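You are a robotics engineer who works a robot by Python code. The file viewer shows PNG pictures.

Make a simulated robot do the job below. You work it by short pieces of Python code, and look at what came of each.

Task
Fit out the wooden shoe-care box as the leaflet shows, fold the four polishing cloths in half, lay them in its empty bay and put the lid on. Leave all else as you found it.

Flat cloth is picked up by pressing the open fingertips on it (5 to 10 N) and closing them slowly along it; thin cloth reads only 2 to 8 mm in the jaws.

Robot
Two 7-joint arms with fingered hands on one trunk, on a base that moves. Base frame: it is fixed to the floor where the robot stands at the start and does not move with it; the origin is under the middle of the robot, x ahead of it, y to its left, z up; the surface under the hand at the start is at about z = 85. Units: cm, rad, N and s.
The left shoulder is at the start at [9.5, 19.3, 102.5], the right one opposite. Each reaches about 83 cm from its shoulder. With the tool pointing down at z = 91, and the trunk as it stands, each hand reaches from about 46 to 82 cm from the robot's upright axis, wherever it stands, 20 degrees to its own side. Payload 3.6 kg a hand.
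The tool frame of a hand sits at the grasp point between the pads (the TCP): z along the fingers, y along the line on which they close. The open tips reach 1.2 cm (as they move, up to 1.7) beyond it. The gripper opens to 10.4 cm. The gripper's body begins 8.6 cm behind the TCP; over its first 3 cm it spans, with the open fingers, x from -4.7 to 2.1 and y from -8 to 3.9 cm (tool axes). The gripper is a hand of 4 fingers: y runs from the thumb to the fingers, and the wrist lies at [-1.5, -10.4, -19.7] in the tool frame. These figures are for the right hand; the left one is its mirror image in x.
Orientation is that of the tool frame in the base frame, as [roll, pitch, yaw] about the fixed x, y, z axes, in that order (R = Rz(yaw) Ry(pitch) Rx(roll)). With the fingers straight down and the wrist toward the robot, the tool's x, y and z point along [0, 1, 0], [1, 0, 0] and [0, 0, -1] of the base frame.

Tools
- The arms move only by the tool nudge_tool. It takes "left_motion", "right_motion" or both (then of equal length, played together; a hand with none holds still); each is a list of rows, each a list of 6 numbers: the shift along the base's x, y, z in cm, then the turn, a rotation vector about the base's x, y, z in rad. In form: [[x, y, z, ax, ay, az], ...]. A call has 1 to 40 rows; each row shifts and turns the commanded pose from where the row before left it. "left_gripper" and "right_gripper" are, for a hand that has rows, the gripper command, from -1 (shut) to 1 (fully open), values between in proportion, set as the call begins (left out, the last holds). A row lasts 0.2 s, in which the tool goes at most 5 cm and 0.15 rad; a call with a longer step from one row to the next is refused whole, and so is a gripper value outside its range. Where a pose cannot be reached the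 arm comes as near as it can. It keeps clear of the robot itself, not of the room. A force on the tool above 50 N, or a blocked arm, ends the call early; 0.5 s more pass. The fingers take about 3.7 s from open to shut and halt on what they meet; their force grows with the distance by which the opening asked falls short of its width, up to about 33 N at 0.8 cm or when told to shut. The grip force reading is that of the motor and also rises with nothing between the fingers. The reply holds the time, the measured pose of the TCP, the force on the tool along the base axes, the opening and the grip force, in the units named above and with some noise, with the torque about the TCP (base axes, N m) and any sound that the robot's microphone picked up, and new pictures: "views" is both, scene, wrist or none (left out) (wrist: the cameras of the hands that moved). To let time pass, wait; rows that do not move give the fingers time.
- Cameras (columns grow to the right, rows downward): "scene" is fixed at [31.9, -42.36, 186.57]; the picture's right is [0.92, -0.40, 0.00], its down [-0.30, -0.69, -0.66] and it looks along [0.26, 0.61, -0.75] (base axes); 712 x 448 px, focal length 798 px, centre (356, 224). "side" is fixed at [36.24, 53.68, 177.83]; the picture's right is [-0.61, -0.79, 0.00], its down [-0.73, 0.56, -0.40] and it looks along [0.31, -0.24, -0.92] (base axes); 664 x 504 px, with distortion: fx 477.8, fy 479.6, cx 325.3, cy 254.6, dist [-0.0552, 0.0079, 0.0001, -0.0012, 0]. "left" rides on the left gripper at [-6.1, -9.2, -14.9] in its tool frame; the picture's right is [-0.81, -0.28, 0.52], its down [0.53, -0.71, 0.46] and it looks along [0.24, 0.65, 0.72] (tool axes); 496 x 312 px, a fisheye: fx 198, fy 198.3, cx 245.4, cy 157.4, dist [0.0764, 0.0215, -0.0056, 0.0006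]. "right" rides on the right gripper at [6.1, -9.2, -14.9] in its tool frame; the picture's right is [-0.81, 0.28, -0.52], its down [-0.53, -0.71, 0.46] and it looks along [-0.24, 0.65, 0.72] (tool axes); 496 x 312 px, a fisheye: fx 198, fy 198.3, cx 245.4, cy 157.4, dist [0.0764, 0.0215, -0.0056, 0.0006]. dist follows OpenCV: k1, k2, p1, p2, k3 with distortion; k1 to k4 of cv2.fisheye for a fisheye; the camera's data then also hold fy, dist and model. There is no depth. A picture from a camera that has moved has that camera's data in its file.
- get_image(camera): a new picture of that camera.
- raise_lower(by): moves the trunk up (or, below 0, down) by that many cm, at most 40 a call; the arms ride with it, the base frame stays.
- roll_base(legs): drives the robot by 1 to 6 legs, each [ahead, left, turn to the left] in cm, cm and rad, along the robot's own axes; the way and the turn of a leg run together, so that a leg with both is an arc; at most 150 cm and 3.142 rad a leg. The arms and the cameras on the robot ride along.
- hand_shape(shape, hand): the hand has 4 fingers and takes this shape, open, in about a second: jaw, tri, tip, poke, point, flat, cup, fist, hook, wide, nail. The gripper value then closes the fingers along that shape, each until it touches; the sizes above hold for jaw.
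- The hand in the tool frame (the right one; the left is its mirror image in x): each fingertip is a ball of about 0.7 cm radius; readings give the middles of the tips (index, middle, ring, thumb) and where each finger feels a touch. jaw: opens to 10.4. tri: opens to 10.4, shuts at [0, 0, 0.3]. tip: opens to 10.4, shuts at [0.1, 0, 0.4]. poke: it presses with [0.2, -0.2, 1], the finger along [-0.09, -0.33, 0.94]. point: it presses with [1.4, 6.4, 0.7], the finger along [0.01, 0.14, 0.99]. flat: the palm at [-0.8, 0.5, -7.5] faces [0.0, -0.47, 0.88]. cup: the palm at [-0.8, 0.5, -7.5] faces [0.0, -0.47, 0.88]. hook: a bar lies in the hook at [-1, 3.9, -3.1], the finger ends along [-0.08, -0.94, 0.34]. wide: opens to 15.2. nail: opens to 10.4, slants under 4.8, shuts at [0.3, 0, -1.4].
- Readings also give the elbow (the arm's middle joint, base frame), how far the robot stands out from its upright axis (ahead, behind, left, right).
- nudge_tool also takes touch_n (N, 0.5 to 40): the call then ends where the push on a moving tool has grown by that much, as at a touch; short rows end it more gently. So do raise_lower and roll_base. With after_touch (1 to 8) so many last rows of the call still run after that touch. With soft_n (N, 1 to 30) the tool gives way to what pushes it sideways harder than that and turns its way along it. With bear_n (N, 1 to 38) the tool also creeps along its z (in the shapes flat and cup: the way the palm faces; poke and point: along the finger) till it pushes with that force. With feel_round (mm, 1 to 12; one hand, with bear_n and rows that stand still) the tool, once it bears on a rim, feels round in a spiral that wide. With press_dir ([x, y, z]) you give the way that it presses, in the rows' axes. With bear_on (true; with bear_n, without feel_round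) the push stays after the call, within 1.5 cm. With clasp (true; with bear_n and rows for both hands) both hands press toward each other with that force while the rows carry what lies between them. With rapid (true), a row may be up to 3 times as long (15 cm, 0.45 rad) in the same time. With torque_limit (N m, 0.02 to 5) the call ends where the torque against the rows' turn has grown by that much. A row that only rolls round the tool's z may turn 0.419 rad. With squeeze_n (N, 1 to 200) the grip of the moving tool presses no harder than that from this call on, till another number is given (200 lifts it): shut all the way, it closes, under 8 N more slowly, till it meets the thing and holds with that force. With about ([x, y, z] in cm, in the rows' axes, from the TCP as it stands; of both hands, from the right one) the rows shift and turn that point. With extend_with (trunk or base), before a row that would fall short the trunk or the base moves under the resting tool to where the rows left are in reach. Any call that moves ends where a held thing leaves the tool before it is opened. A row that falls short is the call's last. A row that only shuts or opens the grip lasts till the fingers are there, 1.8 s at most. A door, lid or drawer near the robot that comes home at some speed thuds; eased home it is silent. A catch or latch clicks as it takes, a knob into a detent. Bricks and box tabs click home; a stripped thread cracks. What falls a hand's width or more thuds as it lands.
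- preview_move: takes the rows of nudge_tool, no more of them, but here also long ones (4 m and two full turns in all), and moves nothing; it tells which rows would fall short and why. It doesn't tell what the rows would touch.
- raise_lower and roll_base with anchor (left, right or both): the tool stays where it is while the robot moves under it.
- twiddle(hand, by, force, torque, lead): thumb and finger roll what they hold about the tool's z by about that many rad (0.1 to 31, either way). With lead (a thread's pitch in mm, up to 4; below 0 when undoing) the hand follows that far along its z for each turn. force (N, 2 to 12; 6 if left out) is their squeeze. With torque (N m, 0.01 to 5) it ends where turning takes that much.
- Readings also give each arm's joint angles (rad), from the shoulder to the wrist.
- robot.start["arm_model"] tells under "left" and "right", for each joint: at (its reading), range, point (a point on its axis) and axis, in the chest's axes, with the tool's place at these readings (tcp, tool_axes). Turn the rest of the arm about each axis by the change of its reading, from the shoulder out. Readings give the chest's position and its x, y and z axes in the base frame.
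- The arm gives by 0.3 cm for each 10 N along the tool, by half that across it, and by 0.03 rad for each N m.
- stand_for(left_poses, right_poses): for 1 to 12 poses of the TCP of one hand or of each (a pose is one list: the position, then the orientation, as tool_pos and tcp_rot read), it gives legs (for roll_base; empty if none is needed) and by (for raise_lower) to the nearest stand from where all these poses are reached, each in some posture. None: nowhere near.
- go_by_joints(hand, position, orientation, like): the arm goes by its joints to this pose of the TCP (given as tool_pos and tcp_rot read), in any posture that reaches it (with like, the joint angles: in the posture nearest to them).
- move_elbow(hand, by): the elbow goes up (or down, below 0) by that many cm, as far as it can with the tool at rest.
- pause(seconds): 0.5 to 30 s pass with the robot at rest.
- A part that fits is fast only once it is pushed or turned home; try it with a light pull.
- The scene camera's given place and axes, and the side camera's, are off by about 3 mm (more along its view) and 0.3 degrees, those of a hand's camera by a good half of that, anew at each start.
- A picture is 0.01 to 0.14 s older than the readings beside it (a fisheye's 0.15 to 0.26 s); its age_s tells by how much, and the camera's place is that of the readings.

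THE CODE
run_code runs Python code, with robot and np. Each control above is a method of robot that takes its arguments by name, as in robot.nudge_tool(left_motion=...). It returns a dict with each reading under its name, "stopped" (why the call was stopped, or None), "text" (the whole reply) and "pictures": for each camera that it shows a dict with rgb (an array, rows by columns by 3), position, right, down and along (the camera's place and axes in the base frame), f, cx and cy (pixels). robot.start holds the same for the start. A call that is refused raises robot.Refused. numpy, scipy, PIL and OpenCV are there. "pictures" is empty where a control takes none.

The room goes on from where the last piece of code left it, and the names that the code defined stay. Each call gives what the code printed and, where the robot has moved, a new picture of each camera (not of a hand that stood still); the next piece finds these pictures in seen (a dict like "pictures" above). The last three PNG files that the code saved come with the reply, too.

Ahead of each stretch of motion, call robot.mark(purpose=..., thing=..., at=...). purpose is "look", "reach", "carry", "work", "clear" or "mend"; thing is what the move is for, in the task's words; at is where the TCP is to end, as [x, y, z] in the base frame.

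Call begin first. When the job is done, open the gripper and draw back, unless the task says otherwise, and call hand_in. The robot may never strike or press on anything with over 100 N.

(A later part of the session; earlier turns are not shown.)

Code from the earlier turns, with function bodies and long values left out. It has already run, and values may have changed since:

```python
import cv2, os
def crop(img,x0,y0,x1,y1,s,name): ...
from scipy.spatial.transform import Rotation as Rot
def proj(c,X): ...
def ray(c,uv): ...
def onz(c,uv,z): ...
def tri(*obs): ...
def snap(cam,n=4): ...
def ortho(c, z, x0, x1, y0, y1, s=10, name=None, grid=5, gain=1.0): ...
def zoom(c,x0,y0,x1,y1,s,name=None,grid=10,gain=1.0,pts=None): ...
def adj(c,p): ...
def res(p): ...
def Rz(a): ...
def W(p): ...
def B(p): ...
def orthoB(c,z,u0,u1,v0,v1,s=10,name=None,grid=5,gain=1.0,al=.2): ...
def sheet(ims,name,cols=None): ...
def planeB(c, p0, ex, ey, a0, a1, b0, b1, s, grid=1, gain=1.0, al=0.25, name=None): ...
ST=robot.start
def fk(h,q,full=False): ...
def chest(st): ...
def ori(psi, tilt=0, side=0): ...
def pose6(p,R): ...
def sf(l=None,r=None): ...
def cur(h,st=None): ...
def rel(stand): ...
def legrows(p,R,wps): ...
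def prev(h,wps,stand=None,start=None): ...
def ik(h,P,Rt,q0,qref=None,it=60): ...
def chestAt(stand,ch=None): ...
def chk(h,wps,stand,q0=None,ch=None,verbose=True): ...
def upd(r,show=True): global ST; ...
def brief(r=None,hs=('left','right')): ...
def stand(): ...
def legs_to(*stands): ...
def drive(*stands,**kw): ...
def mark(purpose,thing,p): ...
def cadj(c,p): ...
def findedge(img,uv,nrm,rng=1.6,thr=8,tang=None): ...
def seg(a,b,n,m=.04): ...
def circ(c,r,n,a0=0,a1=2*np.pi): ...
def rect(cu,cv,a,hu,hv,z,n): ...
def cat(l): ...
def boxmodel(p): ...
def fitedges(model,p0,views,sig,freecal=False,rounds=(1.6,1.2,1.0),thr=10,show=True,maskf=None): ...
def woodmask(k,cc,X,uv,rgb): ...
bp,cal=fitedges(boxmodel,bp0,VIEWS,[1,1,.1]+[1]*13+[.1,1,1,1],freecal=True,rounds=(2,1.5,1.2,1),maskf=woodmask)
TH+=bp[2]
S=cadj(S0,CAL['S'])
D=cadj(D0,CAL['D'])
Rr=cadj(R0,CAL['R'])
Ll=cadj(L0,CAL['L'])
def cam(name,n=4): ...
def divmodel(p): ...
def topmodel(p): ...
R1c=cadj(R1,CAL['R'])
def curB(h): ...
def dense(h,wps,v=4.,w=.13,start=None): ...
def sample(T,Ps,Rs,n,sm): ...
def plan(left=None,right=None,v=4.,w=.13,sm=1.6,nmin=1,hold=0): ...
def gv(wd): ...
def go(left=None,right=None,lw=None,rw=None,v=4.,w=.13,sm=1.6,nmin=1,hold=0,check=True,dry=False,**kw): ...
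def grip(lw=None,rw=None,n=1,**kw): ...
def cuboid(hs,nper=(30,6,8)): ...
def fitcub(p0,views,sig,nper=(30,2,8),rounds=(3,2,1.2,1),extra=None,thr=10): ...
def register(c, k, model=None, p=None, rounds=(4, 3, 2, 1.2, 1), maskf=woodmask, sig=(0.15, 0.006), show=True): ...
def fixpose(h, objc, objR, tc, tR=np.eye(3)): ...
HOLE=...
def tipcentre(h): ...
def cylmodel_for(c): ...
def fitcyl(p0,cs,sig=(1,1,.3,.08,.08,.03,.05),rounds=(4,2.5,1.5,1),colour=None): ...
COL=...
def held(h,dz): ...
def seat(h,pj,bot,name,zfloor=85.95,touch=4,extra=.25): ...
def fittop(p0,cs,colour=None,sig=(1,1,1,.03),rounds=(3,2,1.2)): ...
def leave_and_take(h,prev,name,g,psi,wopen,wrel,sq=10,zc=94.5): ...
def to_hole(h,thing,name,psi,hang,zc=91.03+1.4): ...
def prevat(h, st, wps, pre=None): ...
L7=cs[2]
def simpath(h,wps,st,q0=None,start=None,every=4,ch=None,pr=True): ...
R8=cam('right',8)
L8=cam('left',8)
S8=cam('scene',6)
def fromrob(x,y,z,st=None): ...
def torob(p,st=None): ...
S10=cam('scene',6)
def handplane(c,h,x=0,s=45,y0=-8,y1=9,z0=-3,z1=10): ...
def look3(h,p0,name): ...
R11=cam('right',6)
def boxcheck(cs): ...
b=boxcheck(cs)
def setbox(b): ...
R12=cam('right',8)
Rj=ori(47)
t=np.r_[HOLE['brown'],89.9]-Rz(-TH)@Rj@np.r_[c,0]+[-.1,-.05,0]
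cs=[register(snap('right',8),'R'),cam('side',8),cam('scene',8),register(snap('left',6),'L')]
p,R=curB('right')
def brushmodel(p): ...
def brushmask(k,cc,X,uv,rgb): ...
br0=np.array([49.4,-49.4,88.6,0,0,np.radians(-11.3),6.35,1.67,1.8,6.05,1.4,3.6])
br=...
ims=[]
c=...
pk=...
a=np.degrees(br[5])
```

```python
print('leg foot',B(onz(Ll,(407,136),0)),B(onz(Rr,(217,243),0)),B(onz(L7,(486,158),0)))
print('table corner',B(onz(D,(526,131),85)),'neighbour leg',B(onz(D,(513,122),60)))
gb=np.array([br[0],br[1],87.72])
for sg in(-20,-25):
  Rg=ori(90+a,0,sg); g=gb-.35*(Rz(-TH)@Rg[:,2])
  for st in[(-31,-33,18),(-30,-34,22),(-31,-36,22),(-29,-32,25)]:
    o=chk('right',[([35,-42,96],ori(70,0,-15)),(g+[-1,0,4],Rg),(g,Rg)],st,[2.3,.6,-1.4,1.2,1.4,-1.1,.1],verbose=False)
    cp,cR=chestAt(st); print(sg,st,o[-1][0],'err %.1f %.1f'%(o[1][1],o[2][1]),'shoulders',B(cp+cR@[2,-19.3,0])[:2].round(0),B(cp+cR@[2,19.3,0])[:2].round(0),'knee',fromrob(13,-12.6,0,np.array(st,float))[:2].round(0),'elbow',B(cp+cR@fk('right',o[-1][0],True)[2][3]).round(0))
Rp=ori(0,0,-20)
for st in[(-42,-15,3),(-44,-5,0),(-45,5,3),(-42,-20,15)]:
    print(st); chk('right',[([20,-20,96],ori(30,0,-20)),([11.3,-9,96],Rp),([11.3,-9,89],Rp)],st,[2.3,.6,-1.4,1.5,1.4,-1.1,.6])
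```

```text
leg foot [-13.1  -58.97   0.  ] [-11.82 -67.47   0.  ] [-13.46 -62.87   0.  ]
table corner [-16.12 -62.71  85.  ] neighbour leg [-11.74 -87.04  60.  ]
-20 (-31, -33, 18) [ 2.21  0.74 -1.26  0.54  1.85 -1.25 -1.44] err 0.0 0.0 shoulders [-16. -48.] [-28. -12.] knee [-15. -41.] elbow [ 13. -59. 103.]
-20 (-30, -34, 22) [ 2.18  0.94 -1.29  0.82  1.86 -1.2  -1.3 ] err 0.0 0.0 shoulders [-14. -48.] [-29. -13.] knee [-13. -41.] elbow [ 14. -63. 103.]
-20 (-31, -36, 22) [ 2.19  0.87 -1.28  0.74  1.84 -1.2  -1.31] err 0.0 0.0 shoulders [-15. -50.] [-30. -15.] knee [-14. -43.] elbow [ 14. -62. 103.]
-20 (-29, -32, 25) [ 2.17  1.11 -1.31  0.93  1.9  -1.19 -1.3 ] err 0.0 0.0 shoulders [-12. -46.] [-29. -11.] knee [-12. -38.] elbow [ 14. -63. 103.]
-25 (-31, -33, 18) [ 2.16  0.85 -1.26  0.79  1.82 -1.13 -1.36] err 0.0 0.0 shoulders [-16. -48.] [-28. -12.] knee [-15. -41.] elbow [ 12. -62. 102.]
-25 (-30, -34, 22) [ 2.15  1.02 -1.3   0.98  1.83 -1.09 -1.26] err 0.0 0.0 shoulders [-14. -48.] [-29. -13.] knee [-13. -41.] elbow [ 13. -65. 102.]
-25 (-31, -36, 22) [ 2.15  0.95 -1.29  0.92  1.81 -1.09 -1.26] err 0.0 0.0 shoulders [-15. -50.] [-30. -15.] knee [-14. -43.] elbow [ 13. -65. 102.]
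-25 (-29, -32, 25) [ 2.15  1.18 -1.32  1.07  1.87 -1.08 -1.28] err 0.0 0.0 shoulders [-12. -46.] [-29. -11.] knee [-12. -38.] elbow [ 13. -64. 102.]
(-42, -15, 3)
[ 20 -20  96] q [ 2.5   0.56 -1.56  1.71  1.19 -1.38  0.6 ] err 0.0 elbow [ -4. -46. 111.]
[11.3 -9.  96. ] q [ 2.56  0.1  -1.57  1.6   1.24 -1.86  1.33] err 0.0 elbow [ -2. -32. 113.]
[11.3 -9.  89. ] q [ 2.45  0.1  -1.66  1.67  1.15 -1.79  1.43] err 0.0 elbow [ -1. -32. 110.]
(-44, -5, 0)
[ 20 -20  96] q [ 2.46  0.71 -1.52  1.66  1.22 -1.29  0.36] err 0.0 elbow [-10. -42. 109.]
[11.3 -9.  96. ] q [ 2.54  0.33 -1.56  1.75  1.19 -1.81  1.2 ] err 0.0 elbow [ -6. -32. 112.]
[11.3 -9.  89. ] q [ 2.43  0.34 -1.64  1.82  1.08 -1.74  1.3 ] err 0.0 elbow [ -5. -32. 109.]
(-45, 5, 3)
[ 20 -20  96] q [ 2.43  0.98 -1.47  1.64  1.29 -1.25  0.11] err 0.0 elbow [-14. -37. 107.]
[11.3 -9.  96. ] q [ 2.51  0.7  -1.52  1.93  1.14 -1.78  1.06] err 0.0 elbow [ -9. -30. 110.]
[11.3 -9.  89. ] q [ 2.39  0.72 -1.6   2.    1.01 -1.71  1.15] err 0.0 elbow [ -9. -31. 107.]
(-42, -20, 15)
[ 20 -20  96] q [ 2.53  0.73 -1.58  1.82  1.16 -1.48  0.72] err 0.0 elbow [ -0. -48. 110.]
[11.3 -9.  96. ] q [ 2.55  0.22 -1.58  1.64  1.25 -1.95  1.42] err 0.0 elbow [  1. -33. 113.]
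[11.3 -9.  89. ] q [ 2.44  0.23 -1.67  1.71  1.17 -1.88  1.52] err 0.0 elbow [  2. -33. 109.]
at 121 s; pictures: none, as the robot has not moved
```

```python
stB=np.array([-31,-32,22.]); Rg=ori(90+a,0,-22); gbr=np.array([br[0],br[1],87.7])-.35*(Rz(-TH)@Rg[:,2])
prevat('right',stB,[([30,-38,96],ori(70,0,-12)),(gbr+[-4,.8,6],Rg),(gbr,Rg),(gbr+[-1,0,8],Rg)],pre=[(curB('right')[0]+[0,0,7],curB('right')[1])])
p,R=curB('right'); mark('clear','brown tin',p+[0,0,5]); grip(rw=6.3)
mark('reach','brush',gbr)
hd=stand()[2]
go(right=[(p+[0,0,4.3],R,2),(p+[3,-2,7.5],R,3),(fromrob(58,-24,97),ori(hd+50,0,-10))])
cs=[cam('side',6),cam('scene',6)]
pt,ims=fittop(np.r_[HOLE['brown'],88.6,2.85],cs,COL['brown']); sheet(ims,'a.png'); b=boxcheck(cs)
```

```text
[-31. -32.  22.] every row is in reach
t 122.7 stopped: None
  | left_mean force: [0.13, -0.42, -0.24] | right_mean force: [-0.27, -0.02, 1.08] | right_touch: [-, [-1.29, 4.15, 1.2], -, -] | right joints allow a turn about the tool's z of: [2.793, -3.665]
  r B[ -3.25 -12.89  88.29] psi 46.9 z[0.007, 0.002, -1.0] F[-0.06  0.13  0.9 ] M[-0.03 -0.01  0.  ] w 6.42 ff 0.0 q[ 2.31  0.5  -1.48  2.18  1.15 -1.31  1.09] elb[ -4. -50. 106.]
t 125.7 stopped: None
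  | right joints allow a turn about the tool's z of: [3.491, -1.92]
  r B[ 14.27 -39.61  96.73] psi 59.5 z[0.146, -0.09, -0.985] F[-0.03 -0.09  0.2 ] M[-0.01  0.01  0.01] w 6.27 ff 0.0 q[ 2.3   1.06 -1.25  1.68  1.66 -1.3  -0.28] elb[-13. -65. 105.]
fit [(None, 32, 0.1), (None, 21, 0.2)]
top [ -3.31 -12.59  88.51   2.83]
fit [(None, 297, 0.1), (None, 231, 0.1)]
box moved [0.16 0.24] 0.04 lid [  5.87 -42.04] 2.08
at 126 s; pictures: scene, right, side, a.png
```

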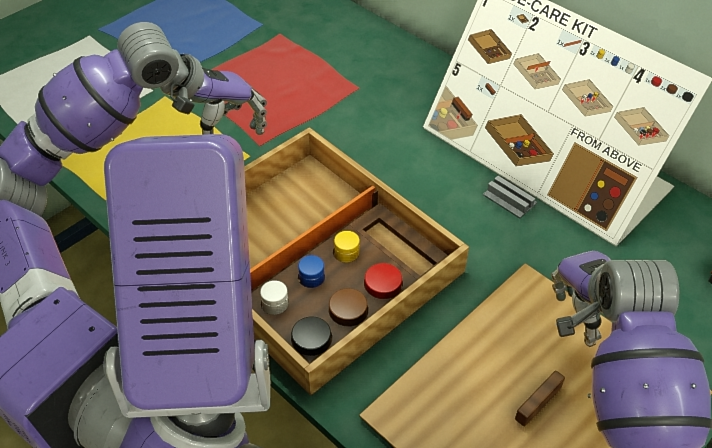

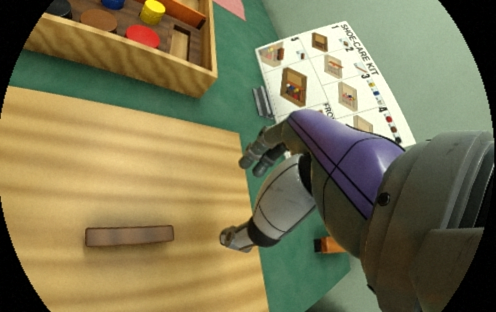

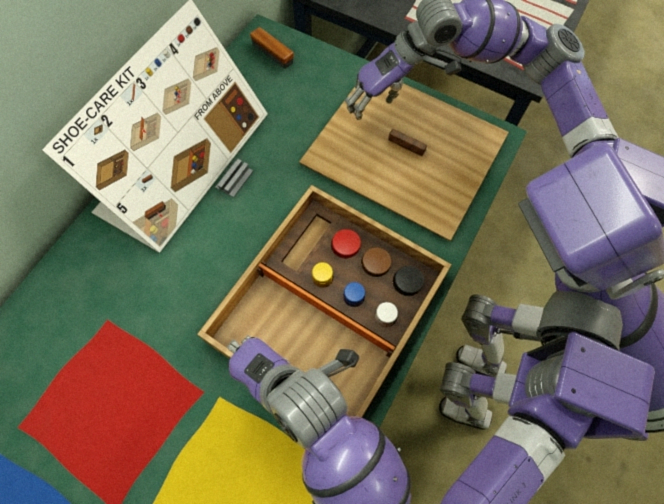

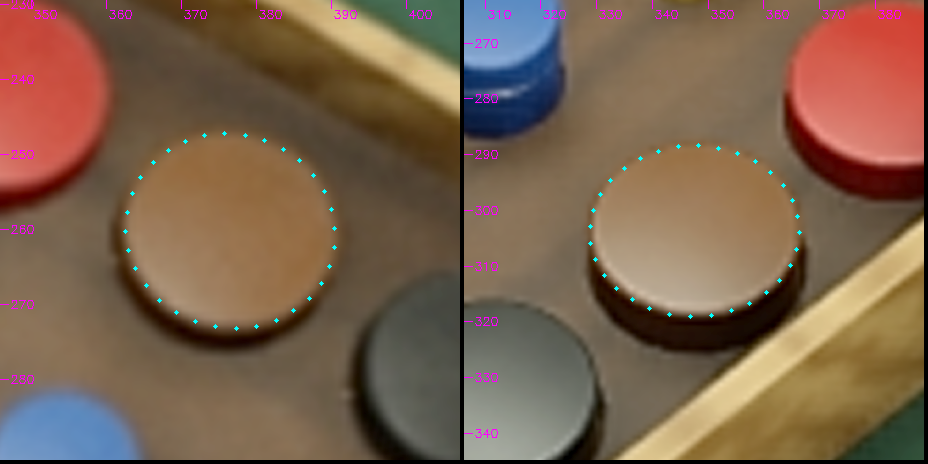

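```python
setbox(b); R13=cam('right',6)
r=drive(stB)
zb=Rz(-TH)@Rg[:,2]
go(right=[(gbr+[-7,1,7.5],Rg),(gbr+[-1,.2,3.3],Rg,2.5)],rw=5.6)
R14=cam('right',8);D14=cam('side',5)
br2=fitedges(brushmodel,br,[(None,R14)],[1,1,.01,.001,.001,.1]+[.001]*6,rounds=(3,2,1.2,1),maskf=lambda k,cc,X,uv,rgb:brushmask(k,cc,X,uv,rgb)&(uv[:,0]<250),thr=6); print(br2,np.degrees(br2[5]),br[:2])
X,_=brushmodel(br2); uv=proj(R14,W(X)); ok=brushmask(0,R14,X,uv,np.zeros((len(X),3),int)); zoom(R14,150,120,330,290,5,'a.png',pts=uv[ok])
```

```text
t 127.7 stopped: None
  l B[ 5.35 20.85 99.96] psi 7.9 z[0.002, -0.002, -1.0] F[-0.03  0.22  0.1 ] M[-0.03  0.01 -0.02] w 6.86 ff 0.0 q[ 2.27  1.27 -1.08  1.75  1.54 -1.48  0.22] elb[-30.  21. 105.]
  r B[ 32.18 -32.07  96.68] psi 72.5 z[0.163, -0.055, -0.985] F[-0.38 -0.18  0.4 ] M[ 0.01 -0.03 -0.01] w 6.27 ff 0.1 q[ 2.3   1.06 -1.25  1.69  1.66 -1.3  -0.27] elb[ 12. -63. 105.]
  stand [-30.69 -31.58  22.75] chest [45.64, 0.98, 103.82] [64.0, 29.0, 55.0, 52.0]
t 130.0 stopped: None
  | right joints allow a turn about the tool's z of: [3.316, -0.175]
  r B[ 48.4  -49.22  91.29] psi 78.7 z[0.363, -0.073, -0.929] F[-0.22 -0.03  0.4 ] M[-0.04  0.01 -0.01] w 5.51 ff 0.0 q[ 2.19  1.   -1.19  0.85  1.78 -1.27 -1.3 ] elb[ 13. -61. 103.]
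fit [(None, 73, 0.29)]
[ 49.55 -49.31  88.4   -0.    -0.    -0.21   6.51   1.7    1.42   6.17   1.48   3.54] -11.750548007197493 [ 49.52 -49.43]
at 130 s; pictures: scene, right, left, side, a.png
```

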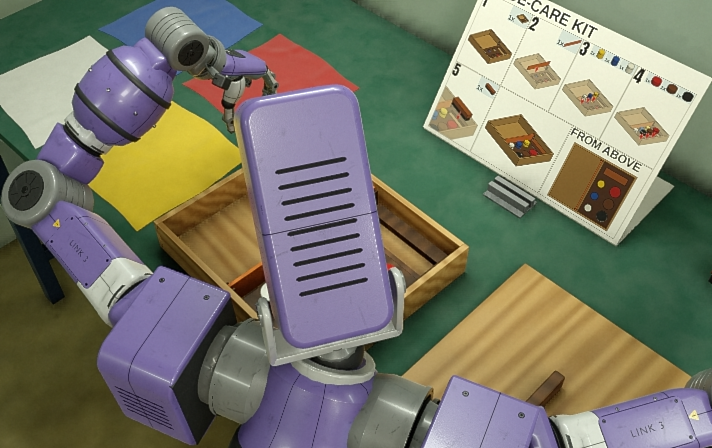

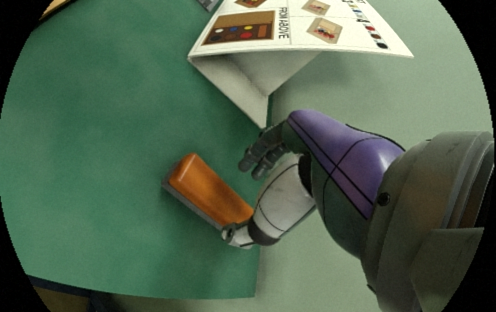

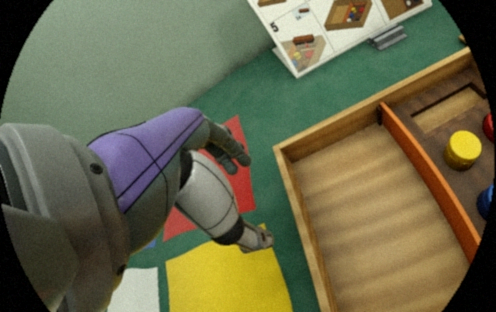

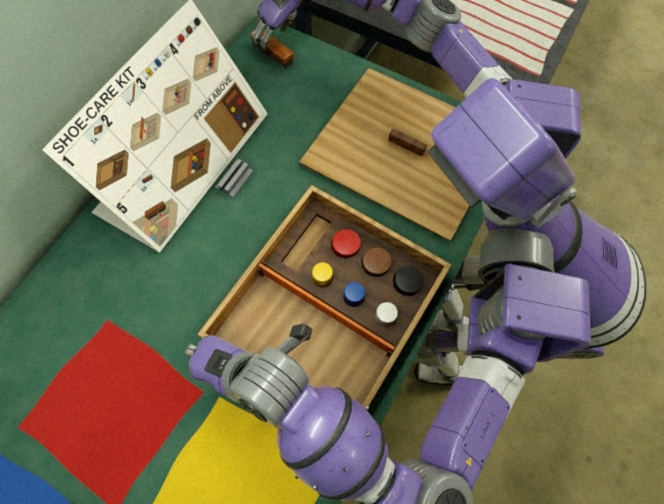

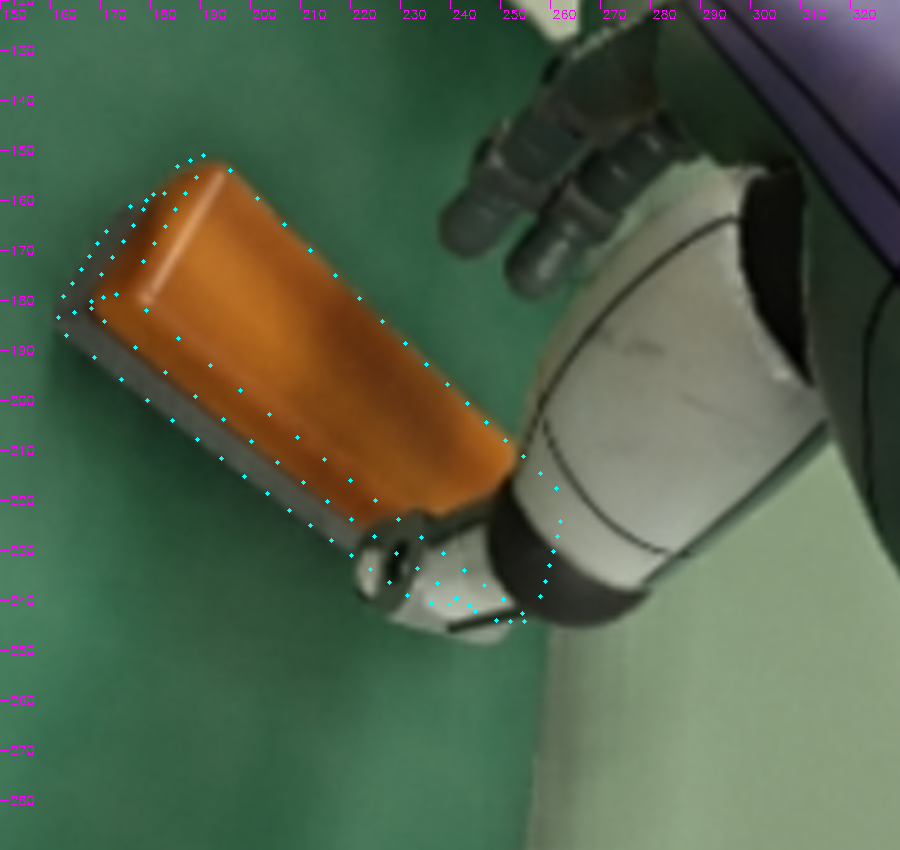

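```python
gbr=np.array([br2[0],br2[1]+.03,87.68])-.35*zb+.1*(Rz(-TH)@Rg[:,1])
go(right=[(gbr+[-.2,0,1.5],Rg),(gbr,Rg)],v=1.3,sm=1)
r=grip(rw=0,squeeze_n=14); print(r['right_fingertips'])
p,R=curB('right'); GB=(p.copy(),R.copy())
```

```text
t 131.2 stopped: None
  | right joints allow a turn about the tool's z of: [3.316, -0.175]
  r B[ 49.49 -49.12  88.01] psi 78.7 z[0.376, -0.074, -0.924] F[ 0.09 -0.03  0.2 ] M[-0.    0.02  0.03] w 5.51 ff 0.1 q[ 2.12  0.98 -1.17  0.81  1.8  -1.21 -1.36] elb[ 13. -61. 102.]
t 132.9 stopped: None
  | left_mean force: [-0.26, -0.12, 0.13] | right_mean force: [0.02, 0.19, 0.29] | right_touch: [[0.87, 1.72, 0.34], [-0.83, 1.7, 0.48], -, [-0.06, -1.92, 0.26]] | right joints allow a turn about the tool's z of: [3.316, -0.175]
  r B[ 49.47 -49.16  88.02] psi 78.7 z[0.376, -0.074, -0.924] F[ 0.09 -0.03  0.2 ] M[-0.02  0.04  0.02] w 3.07 ff 13.6 q[ 2.12  0.98 -1.17  0.81  1.8  -1.21 -1.36] elb[ 13. -61. 102.]
[[0.89, 2.07, 0.42], [-0.92, 2.06, 0.41], [-2.49, -0.67, -5.96], [0.05, -2.52, 0.21]]
at 133 s; pictures: scene, right, side
```

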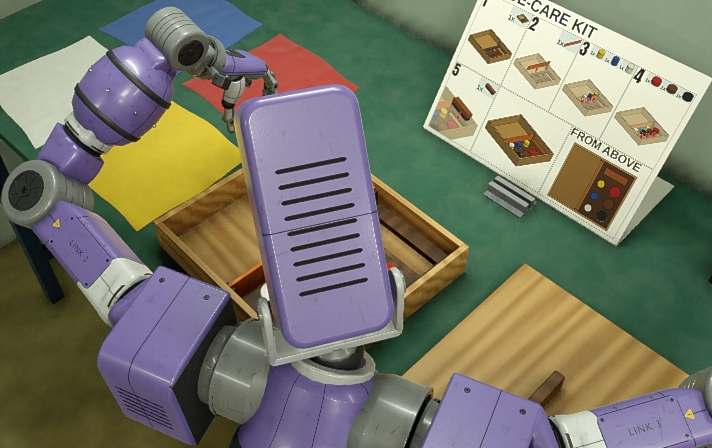

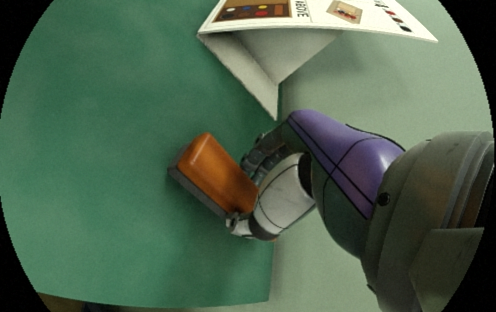

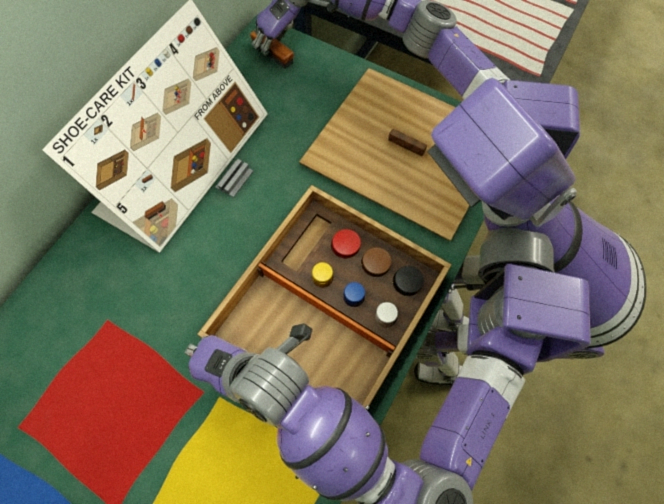

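```python
def hsv(im): return cv2.cvtColor(im,cv2.COLOR_RGB2HSV).astype(int)
def cmask(im,name):
    h=hsv(im); H,Sa,V=h[...,0],h[...,1],h[...,2]; r,g,b=[im[...,i].astype(int) for i in range(3)]
    return dict(yellow=(H>=21)&(H<=33)&(Sa>150)&(V>110),red=((H<8)|(H>172))&(Sa>100)&(V>70),blue=(H>98)&(H<118)&(Sa>90)&(V>50),white=(Sa<50)&(V>140))[name]
def outline(c,name,z=85.2,box=(-25,45,18,90),s=10):
    im=orthoB(c,z,*box,s,grid=0); m=cmask(im,name).astype(np.uint8); m=cv2.morphologyEx(m,cv2.MORPH_OPEN,np.ones((3,3),np.uint8))
    cn=max(cv2.findContours(m,cv2.RETR_EXTERNAL,cv2.CHAIN_APPROX_NONE)[0],key=cv2.contourArea)[:,0]
    P=np.stack([box[1]-cn[:,1]/s,box[3]-cn[:,0]/s],1); return P,cv2.contourArea(cn)/s/s
def corners(P): return np.array([P[np.argmax(P@np.array(d))] for d in((-1,-1),(1,-1),(1,1),(-1,1))])  # NR, FR, FL, NL
for nm,cc in(('yellow',S8),('yellow',S),('red',S),('red',D),('white',S10),('blue',L8),('blue',R8),('blue',S)):
    P,A=outline(cc,nm); print(nm,corners(P).round(1).tolist(),round(A))
sheet([orthoB(S10,85.2,-25,45,18,90,9),orthoB(L8,85.2,-25,45,18,90,9),orthoB(L7,85.2,-25,45,18,90,9),orthoB(cam('left',4),85.2,-25,45,18,90,9)],'a.png',2)
```

```text
yellow [[-17.2, 24.4], [7.3, 25.8], [7.6, 37.8], [-17.4, 38.5]] 372
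yellow [[-17.1, 24.4], [7.3, 26.0], [5.7, 50.3], [-13.9, 49.1]] 482
red [[10.8, 27.0], [35.7, 26.8], [35.7, 51.3], [11.0, 51.5]] 612
red [[10.8, 27.1], [35.7, 26.8], [35.9, 51.3], [11.4, 50.4]] 614
white [[-20.1, 54.4], [5.2, 53.8], [5.6, 78.7], [-14.7, 79.0]] 604
blue [[10.3, 54.5], [35.0, 56.4], [33.3, 80.9], [8.0, 79.3]] 626
blue [[10.2, 54.7], [35.1, 56.6], [33.2, 81.2], [14.9, 79.7]] 588
blue [[10.4, 54.8], [35.2, 56.8], [35.1, 69.8], [8.4, 79.4]] 568
at 133 s; pictures: a.png
```

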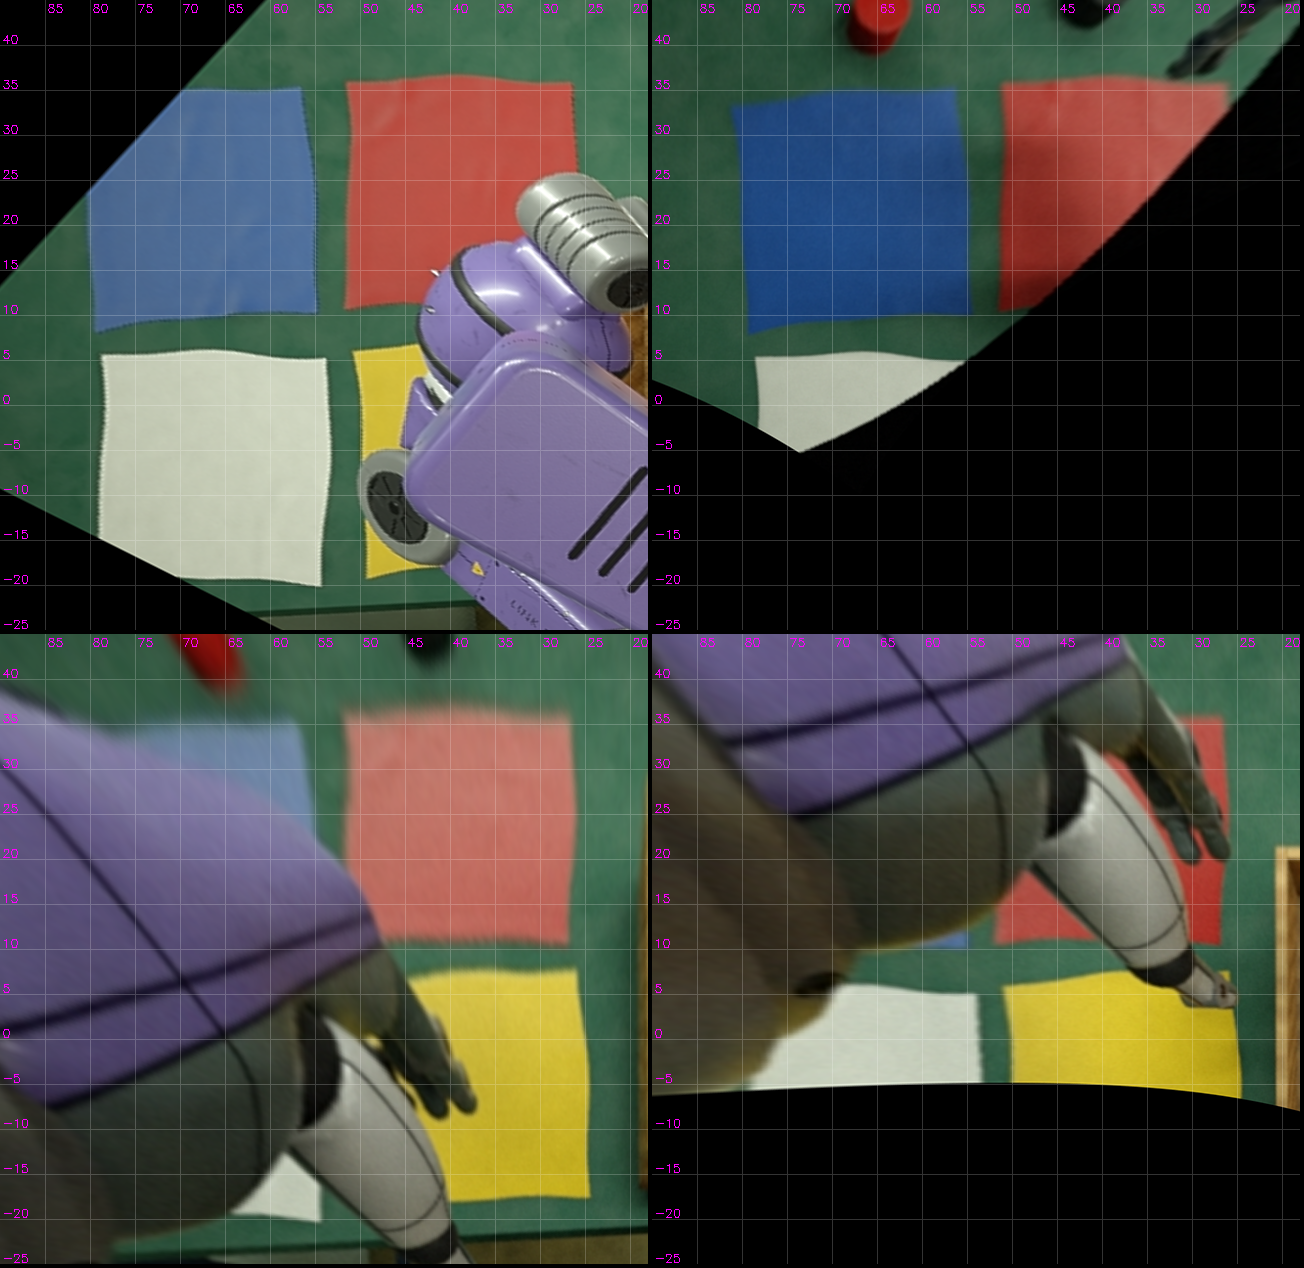

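```python
CL=dict(yellow=(np.array([-5.6,37.35]),3.5),red=(np.array([23.45,39.05]),-.3),white=(np.array([-7.0,66.35]),-1.),blue=(np.array([21.85,67.8]),4.))
def pinchpts(name,z,half=8.5):
    c,a_=CL[name]; d=Rz(np.radians(a_))@[1,0,0]; c=np.r_[c,z]
    return (c+half*d,ori(a_-90,1.5)),(c-half*d,ori(a_+90,1.5))   # left (far), right (near)
def baypts(v,z,half=8.5): return (np.array([.16+half,v,z]),ori(-90)),(np.array([.16-half,v,z]),ori(90))
def prev2(items,pre=None):
    # items: list of (stand,(pl,Rl),(pr,Rr))
    L=[];Rr2=[]
    for st,l,r in items:
        f=rel(st) if st is not None else (lambda p,R:(p,R)); L.append(f(W(l[0]),l[1])); Rr2.append(f(W(r[0]),r[1]))
    o=robot.preview_move(left_motion=legrows(*cur('left'),L),right_motion=legrows(*cur('right'),Rr2))
    print('  ',' || '.join(x[:250] for x in o['text'].split('\n') if 'fingertips' not in x))
pl,Rl=curB('left');pr,Rr_=curB('right')
for st in[(-52,17,-10),(-54,20,-10),(-50,22,-20),(-54,17,0)]:
    print(st); stn=np.array(st,float)
    prev2([(None,(pl,Rl),(pr+[-6,0,8],Rr_)),(None,(pl,Rl),(fromrob(55,-22,97),ori(stand()[2]+8,0,-22))),
      (st,(fromrob(53,35,100,stn),ori(st[2]-15)),([11.4,-9,97],ori(0,0,-22))),(st,(fromrob(53,35,100,stn),ori(st[2]-15)),([11.4,-9,89],ori(0,0,-22))),(st,(fromrob(53,35,100,stn),ori(st[2]-15)),([11.4,-9,97],ori(0,0,-22))),
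      (st,*pinchpts('yellow',97)),(st,*pinchpts('yellow',86)),(st,*pinchpts('yellow',102)),(st,*baypts(15,102)),(st,*baypts(6.5,87.3))])
    for h,i in(('left',0),('right',1)):
        chk(h,[pinchpts('yellow',86)[i],pinchpts('yellow',102)[i],baypts(6.5,87.3)[i]],st,[2.3,.7,-1.3,1.7,1.6,-1.2,0])
```

```text
(-52, 17, -10)
   every row is in reach
[ 2.88 37.87 86.  ] q [ 2.    1.25 -1.21  1.62  2.07 -1.36 -1.  ] err 0.0 elbow [-22.  61. 101.]
[  2.88  37.87 102.  ] q [ 2.33  1.1  -1.1   1.42  2.1  -1.72 -0.8 ] err 0.0 elbow [-19.  58. 106.]
[ 8.66  6.5  87.3 ] q [ 2.16  0.4  -1.31  1.2   1.81 -1.24 -0.64] err 0.0 elbow [ -8.  38. 102.]
[-14.08  36.83  86.  ] q [ 2.16 -0.12 -1.44  1.63  1.58 -1.04 -0.07] err 0.0 elbow [-15.  -3. 102.]
[-14.08  36.83 102.  ] q [ 2.43 -0.18 -1.17  1.44  1.83 -1.28 -0.1 ] err 0.0 elbow [-16.  -0. 110.]
[-8.34  6.5  87.3 ] q [ 2.02  0.69 -1.18  1.9   1.86 -1.32 -0.56] err 0.0 elbow [-24. -26.  99.]
(-54, 20, -10)
   every row is in reach
[ 2.88 37.87 86.  ] q [ 2.02  1.15 -1.22  1.56  2.03 -1.35 -0.96] err 0.0 elbow [-22.  62. 101.]
[  2.88  37.87 102.  ] q [ 2.34  1.01 -1.13  1.36  2.07 -1.69 -0.79] err 0.0 elbow [-19.  59. 106.]
[ 8.66  6.5  87.3 ] q [ 2.18  0.25 -1.32  0.98  1.82 -1.25 -0.72] err 0.0 elbow [-10.  37. 102.]
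[-14.08  36.83  86.  ] q [ 2.15 -0.03 -1.42  1.65  1.62 -1.06 -0.15] err 0.0 elbow [-17.  -2. 101.]
[-14.08  36.83 102.  ] q [ 2.42 -0.1  -1.18  1.45  1.86 -1.29 -0.17] err 0.0 elbow [-18.  -0. 110.]
[-8.34  6.5  87.3 ] q [ 2.02  0.72 -1.17  1.81  1.9  -1.36 -0.68] err 0.0 elbow [-27. -23.  99.]
(-50, 22, -20)
   every row is in reach
[ 2.88 37.87 86.  ] q [ 1.98  1.54 -1.25  1.87  2.1  -1.22 -0.89] err 0.0 elbow [-20.  65. 103.]
[  2.88  37.87 102.  ] q [ 2.27  1.35 -1.01  1.68  2.13 -1.67 -0.63] err 0.0 elbow [-16.  62. 105.]
[ 8.66  6.5  87.3 ] q [ 2.11  0.59 -1.27  1.42  1.71 -1.21 -0.43] err 0.0 elbow [ -4.  42. 101.]
[-14.08  36.83  86.  ] q [ 2.16 -0.16 -1.44  1.7   1.63 -1.05 -0.14] err 0.0 elbow [-17.  -2. 101.]
[-14.08  36.83 102.  ] q [ 2.43 -0.23 -1.14  1.51  1.88 -1.29 -0.16] err 0.0 elbow [-17.  -0. 110.]
[-8.34  6.5  87.3 ] q [ 2.01  0.58 -1.17  1.82  1.9  -1.39 -0.7 ] err 0.0 elbow [-27. -23.  98.]
(-54, 17, 0)
   every row is in reach
[ 2.88 37.87 86.  ] q [ 2.06  0.89 -1.23  1.37  2.01 -1.42 -1.04] err 0.0 elbow [-23.  59. 100.]
[  2.88  37.87 102.  ] q [ 2.37  0.76 -1.17  1.15  2.07 -1.72 -0.91] err 0.0 elbow [-21.  56. 108.]
[ 8.66  6.5  87.3 ] q [ 2.21 -0.01 -1.33  0.71  1.88 -1.31 -0.9 ] err 0.0 elbow [-14.  33. 103.]
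[-14.08  36.83  86.  ] q [ 2.16  0.1  -1.43  1.73  1.55 -1.04 -0.01] err 0.0 elbow [-13.  -3. 101.]
[-14.08  36.83 102.  ] q [ 2.43  0.03 -1.2   1.54  1.82 -1.28 -0.04] err 0.0 elbow [-14.  -1. 110.]
[-8.34  6.5  87.3 ] q [ 2.01  0.94 -1.17  1.97  1.89 -1.29 -0.57] err 0.0 elbow [-24. -26.  99.]
at 133 s; pictures: scene, side
```

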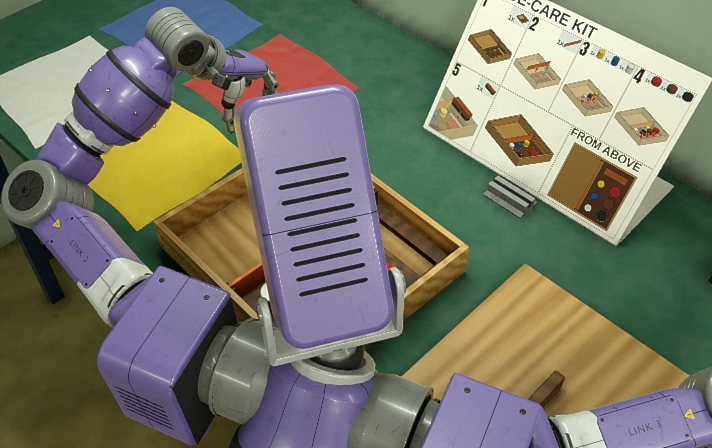

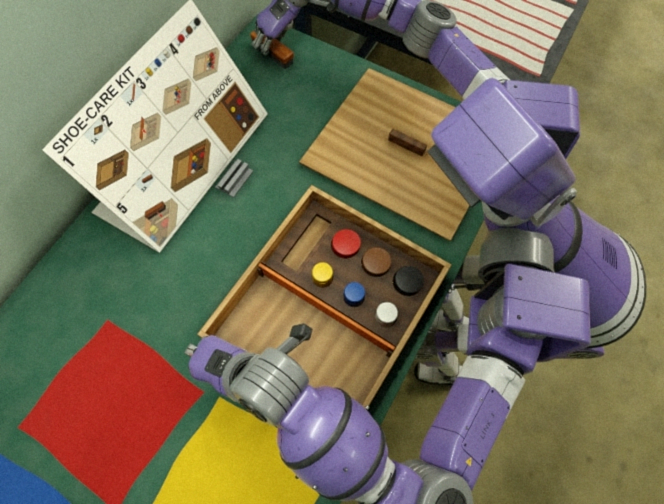

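```python
stY=np.array([-52.5,18,-8.])
pr,Rr_=curB('right'); hd=stand()[2]
mark('carry','brush',[11.37,-8.9,89])
go(right=[(pr+[-.6,0,3.5],Rr_,2),(pr+[-8,1.5,8.5],Rr_,3.5),(fromrob(60,-19,97),ori(hd+8,0,-22))])
print(ST['right_fingertips'])
r=drive(stY)
```

```text
t 136.0 stopped: None
  | right_touch: [[0.92, 1.63, 0.42], [-0.92, 1.65, 0.4], -, [0.03, -2.0, 0.22]] | right joints allow a turn about the tool's z of: [2.094, -1.92]
  r B[ 31.92 -25.86  96.97] psi 30.9 z[0.188, -0.32, -0.929] F[ 0.09 -0.03 -0.4 ] M[-0.01  0.06  0.01] w 3.02 ff 13.7 q[ 2.38  0.72 -1.37  1.8   1.04 -1.68  0.7 ] elb[ 15. -53. 108.]
[[0.89, 2.07, 0.42], [-0.92, 2.06, 0.41], [-2.55, -0.42, -6.61], [0.05, -2.52, 0.21]]
t 141.0 stopped: None
  | right_touch: [[0.86, 1.57, 0.45], [-0.73, 1.57, 0.38], -, [0.12, -2.07, 0.31]]
  l B[ 5.34 44.86 99.97] psi -23.0 z[0.003, -0.003, -1.0] F[-0.25  0.19 -0.4 ] M[-0.03 -0.04  0.01] w 6.86 ff 0.1 q[ 2.26  1.27 -1.08  1.75  1.54 -1.47  0.22] elb[-25.  63. 105.]
  r B[ 4.23 -8.87 97.01] psi 0.1 z[-0.001, -0.375, -0.927] F[0.04 0.41 0.  ] M[-0.01  0.06 -0.02] w 2.96 ff 14.2 q[ 2.38  0.72 -1.37  1.8   1.04 -1.68  0.69] elb[-24. -24. 108.]
  stand [-53.03  18.55  -8.42] chest [10.17, 37.03, 103.93] [66.0, 29.0, 55.0, 45.0]
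at 141 s; pictures: scene, right, left, side
```

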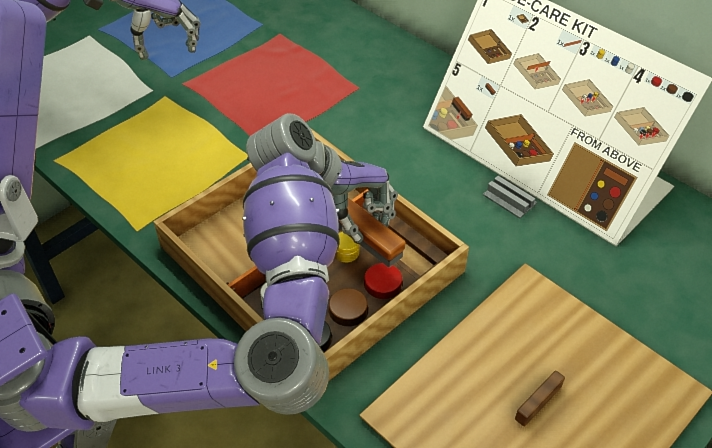

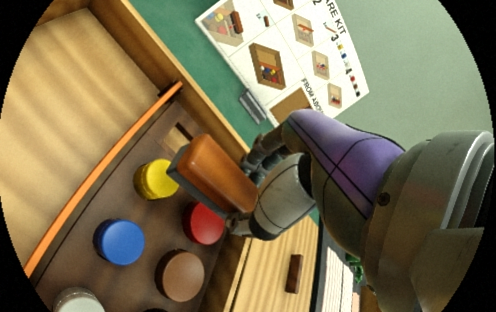

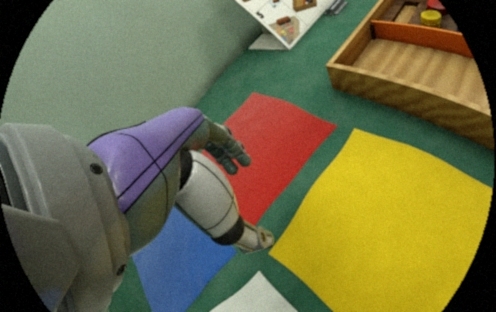

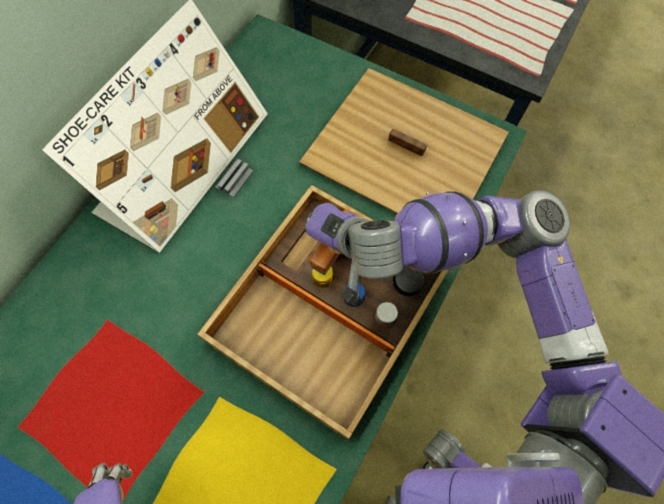

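```python
def carried(G,c0,R0_,h):
    p,R=curB(h); Q=Rz(-TH)@R@G[1].T@Rz(TH); return p+Q@(c0-G[0]),Q@R0_
def fitbrush(c0,R0_,cs,sig=(.4,.4,.3,.05,.05,.05)):
    p0=np.r_[c0,Rot.from_matrix(R0_).as_rotvec(),br[6:]]
    def mk(k,cc,X,uv,rgb):
        ok=brushmask(k,cc,X,uv,rgb); grey=(np.ptp(rgb,axis=1)<.22*rgb.max(1))&(X[:,2]>X[:,2].min()+1.6); return ok&~grey
    p=fitedges(brushmodel,p0,[(None,c) for c in cs],list(sig)+[.001]*6,rounds=(3,2,1.2,1),maskf=mk,thr=6); ims=[]
    for c in cs:
        X,_=brushmodel(p); uv=proj(c,W(X)); ok=brushmask(0,c,X,uv,np.zeros((len(X),3),int)); m=uv.mean(0); hw=np.ptp(uv,axis=0).max()*.65; ims.append(zoom(c,m[0]-hw,m[1]-hw,m[0]+hw,m[1]+hw,240/hw,pts=uv[ok],gain=1.3))
    Rm=Rot.from_rotvec(p[3:6]).as_matrix(); print('brush',p[:3],Rot.from_matrix(Rm).as_euler('xyz',degrees=True),'guess',c0); return p[:3],Rm,ims
c0,Rb0=carried(GB,br2[:3],Rot.from_rotvec(br2[3:6]).as_matrix(),'right')
cs=[register(snap('right',8),'R'),cam('side',8),cam('scene',8)]; S15=cs[2]
bc,bR,ims=fitbrush(c0,Rb0,cs); sheet(ims,'a.png')
PK=np.r_[bp[:2],0]+Rz(bp[2])@[pk[0],pk[1],0]; print(PK)
```

```text
reg R 144 0.11 [0.06 0.01 0.31] [ 0.05 -0.07 -0.02]
fit [(None, 61, 0.22), (None, 37, 0.48), (None, 66, 0.3)]
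brush [ 4.22 -8.64 97.62] [  1.1    1.1  -88.75] guess [ 4.1  -8.98 97.39]
[11.38 -8.9   0.  ]
at 141 s; pictures: a.png
```

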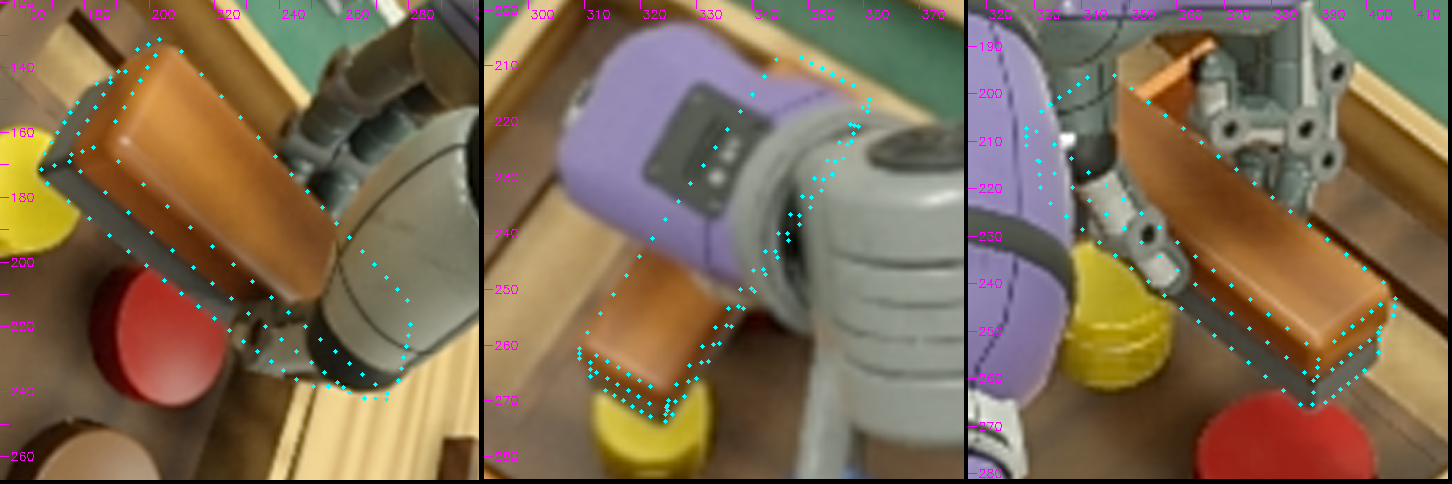

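```python
Rt=Rz(-np.pi/2+bp[2]); tc=np.r_[PK[:2],91.05]
p,R=fixpose('right',bc,bR,tc,Rt)
go(right=[(p+[-1,0,5],R,3),(p+[0,0,2.5],R,2),(p,R,1.4)])
cs=[register(snap('right',8),'R'),cam('side',8),cam('scene',8)]
bc,bR,ims=fitbrush(tc,Rt,cs); sheet(ims,'a.png')
sheet([orthoB(c,86.95,6,18,-19,0,35,grid=1,gain=1.4) for c in cs],'b.png',2)
```

```text
t 142.9 stopped: None
  | right_touch: [[0.82, 1.62, 0.39], [-0.76, 1.57, 0.47], -, [0.26, -2.02, 0.29]] | right joints allow a turn about the tool's z of: [1.745, -1.396]
  r B[11.39 -9.12 90.58] psi -1.3 z[-0.019, -0.392, -0.92] F[-2.17  0.45  2.2 ] M[-0.02 -0.11  0.01] w 2.94 ff 13.9 q[ 2.27  0.58 -1.46  1.5   0.91 -1.51  0.64] elb[-21. -21. 105.]
reg R 80 0.18 [-0.15  0.23 -0.04] [0.3  0.24 0.21]
fit [(None, 55, 0.33), (None, 38, 0.26), (None, 46, 0.37)]
brush [11.21 -8.73 91.09] [ -2.13   2.53 -90.03] guess [11.38 -8.9  91.05]
at 143 s; pictures: scene, right, side, a.png, b.png
```

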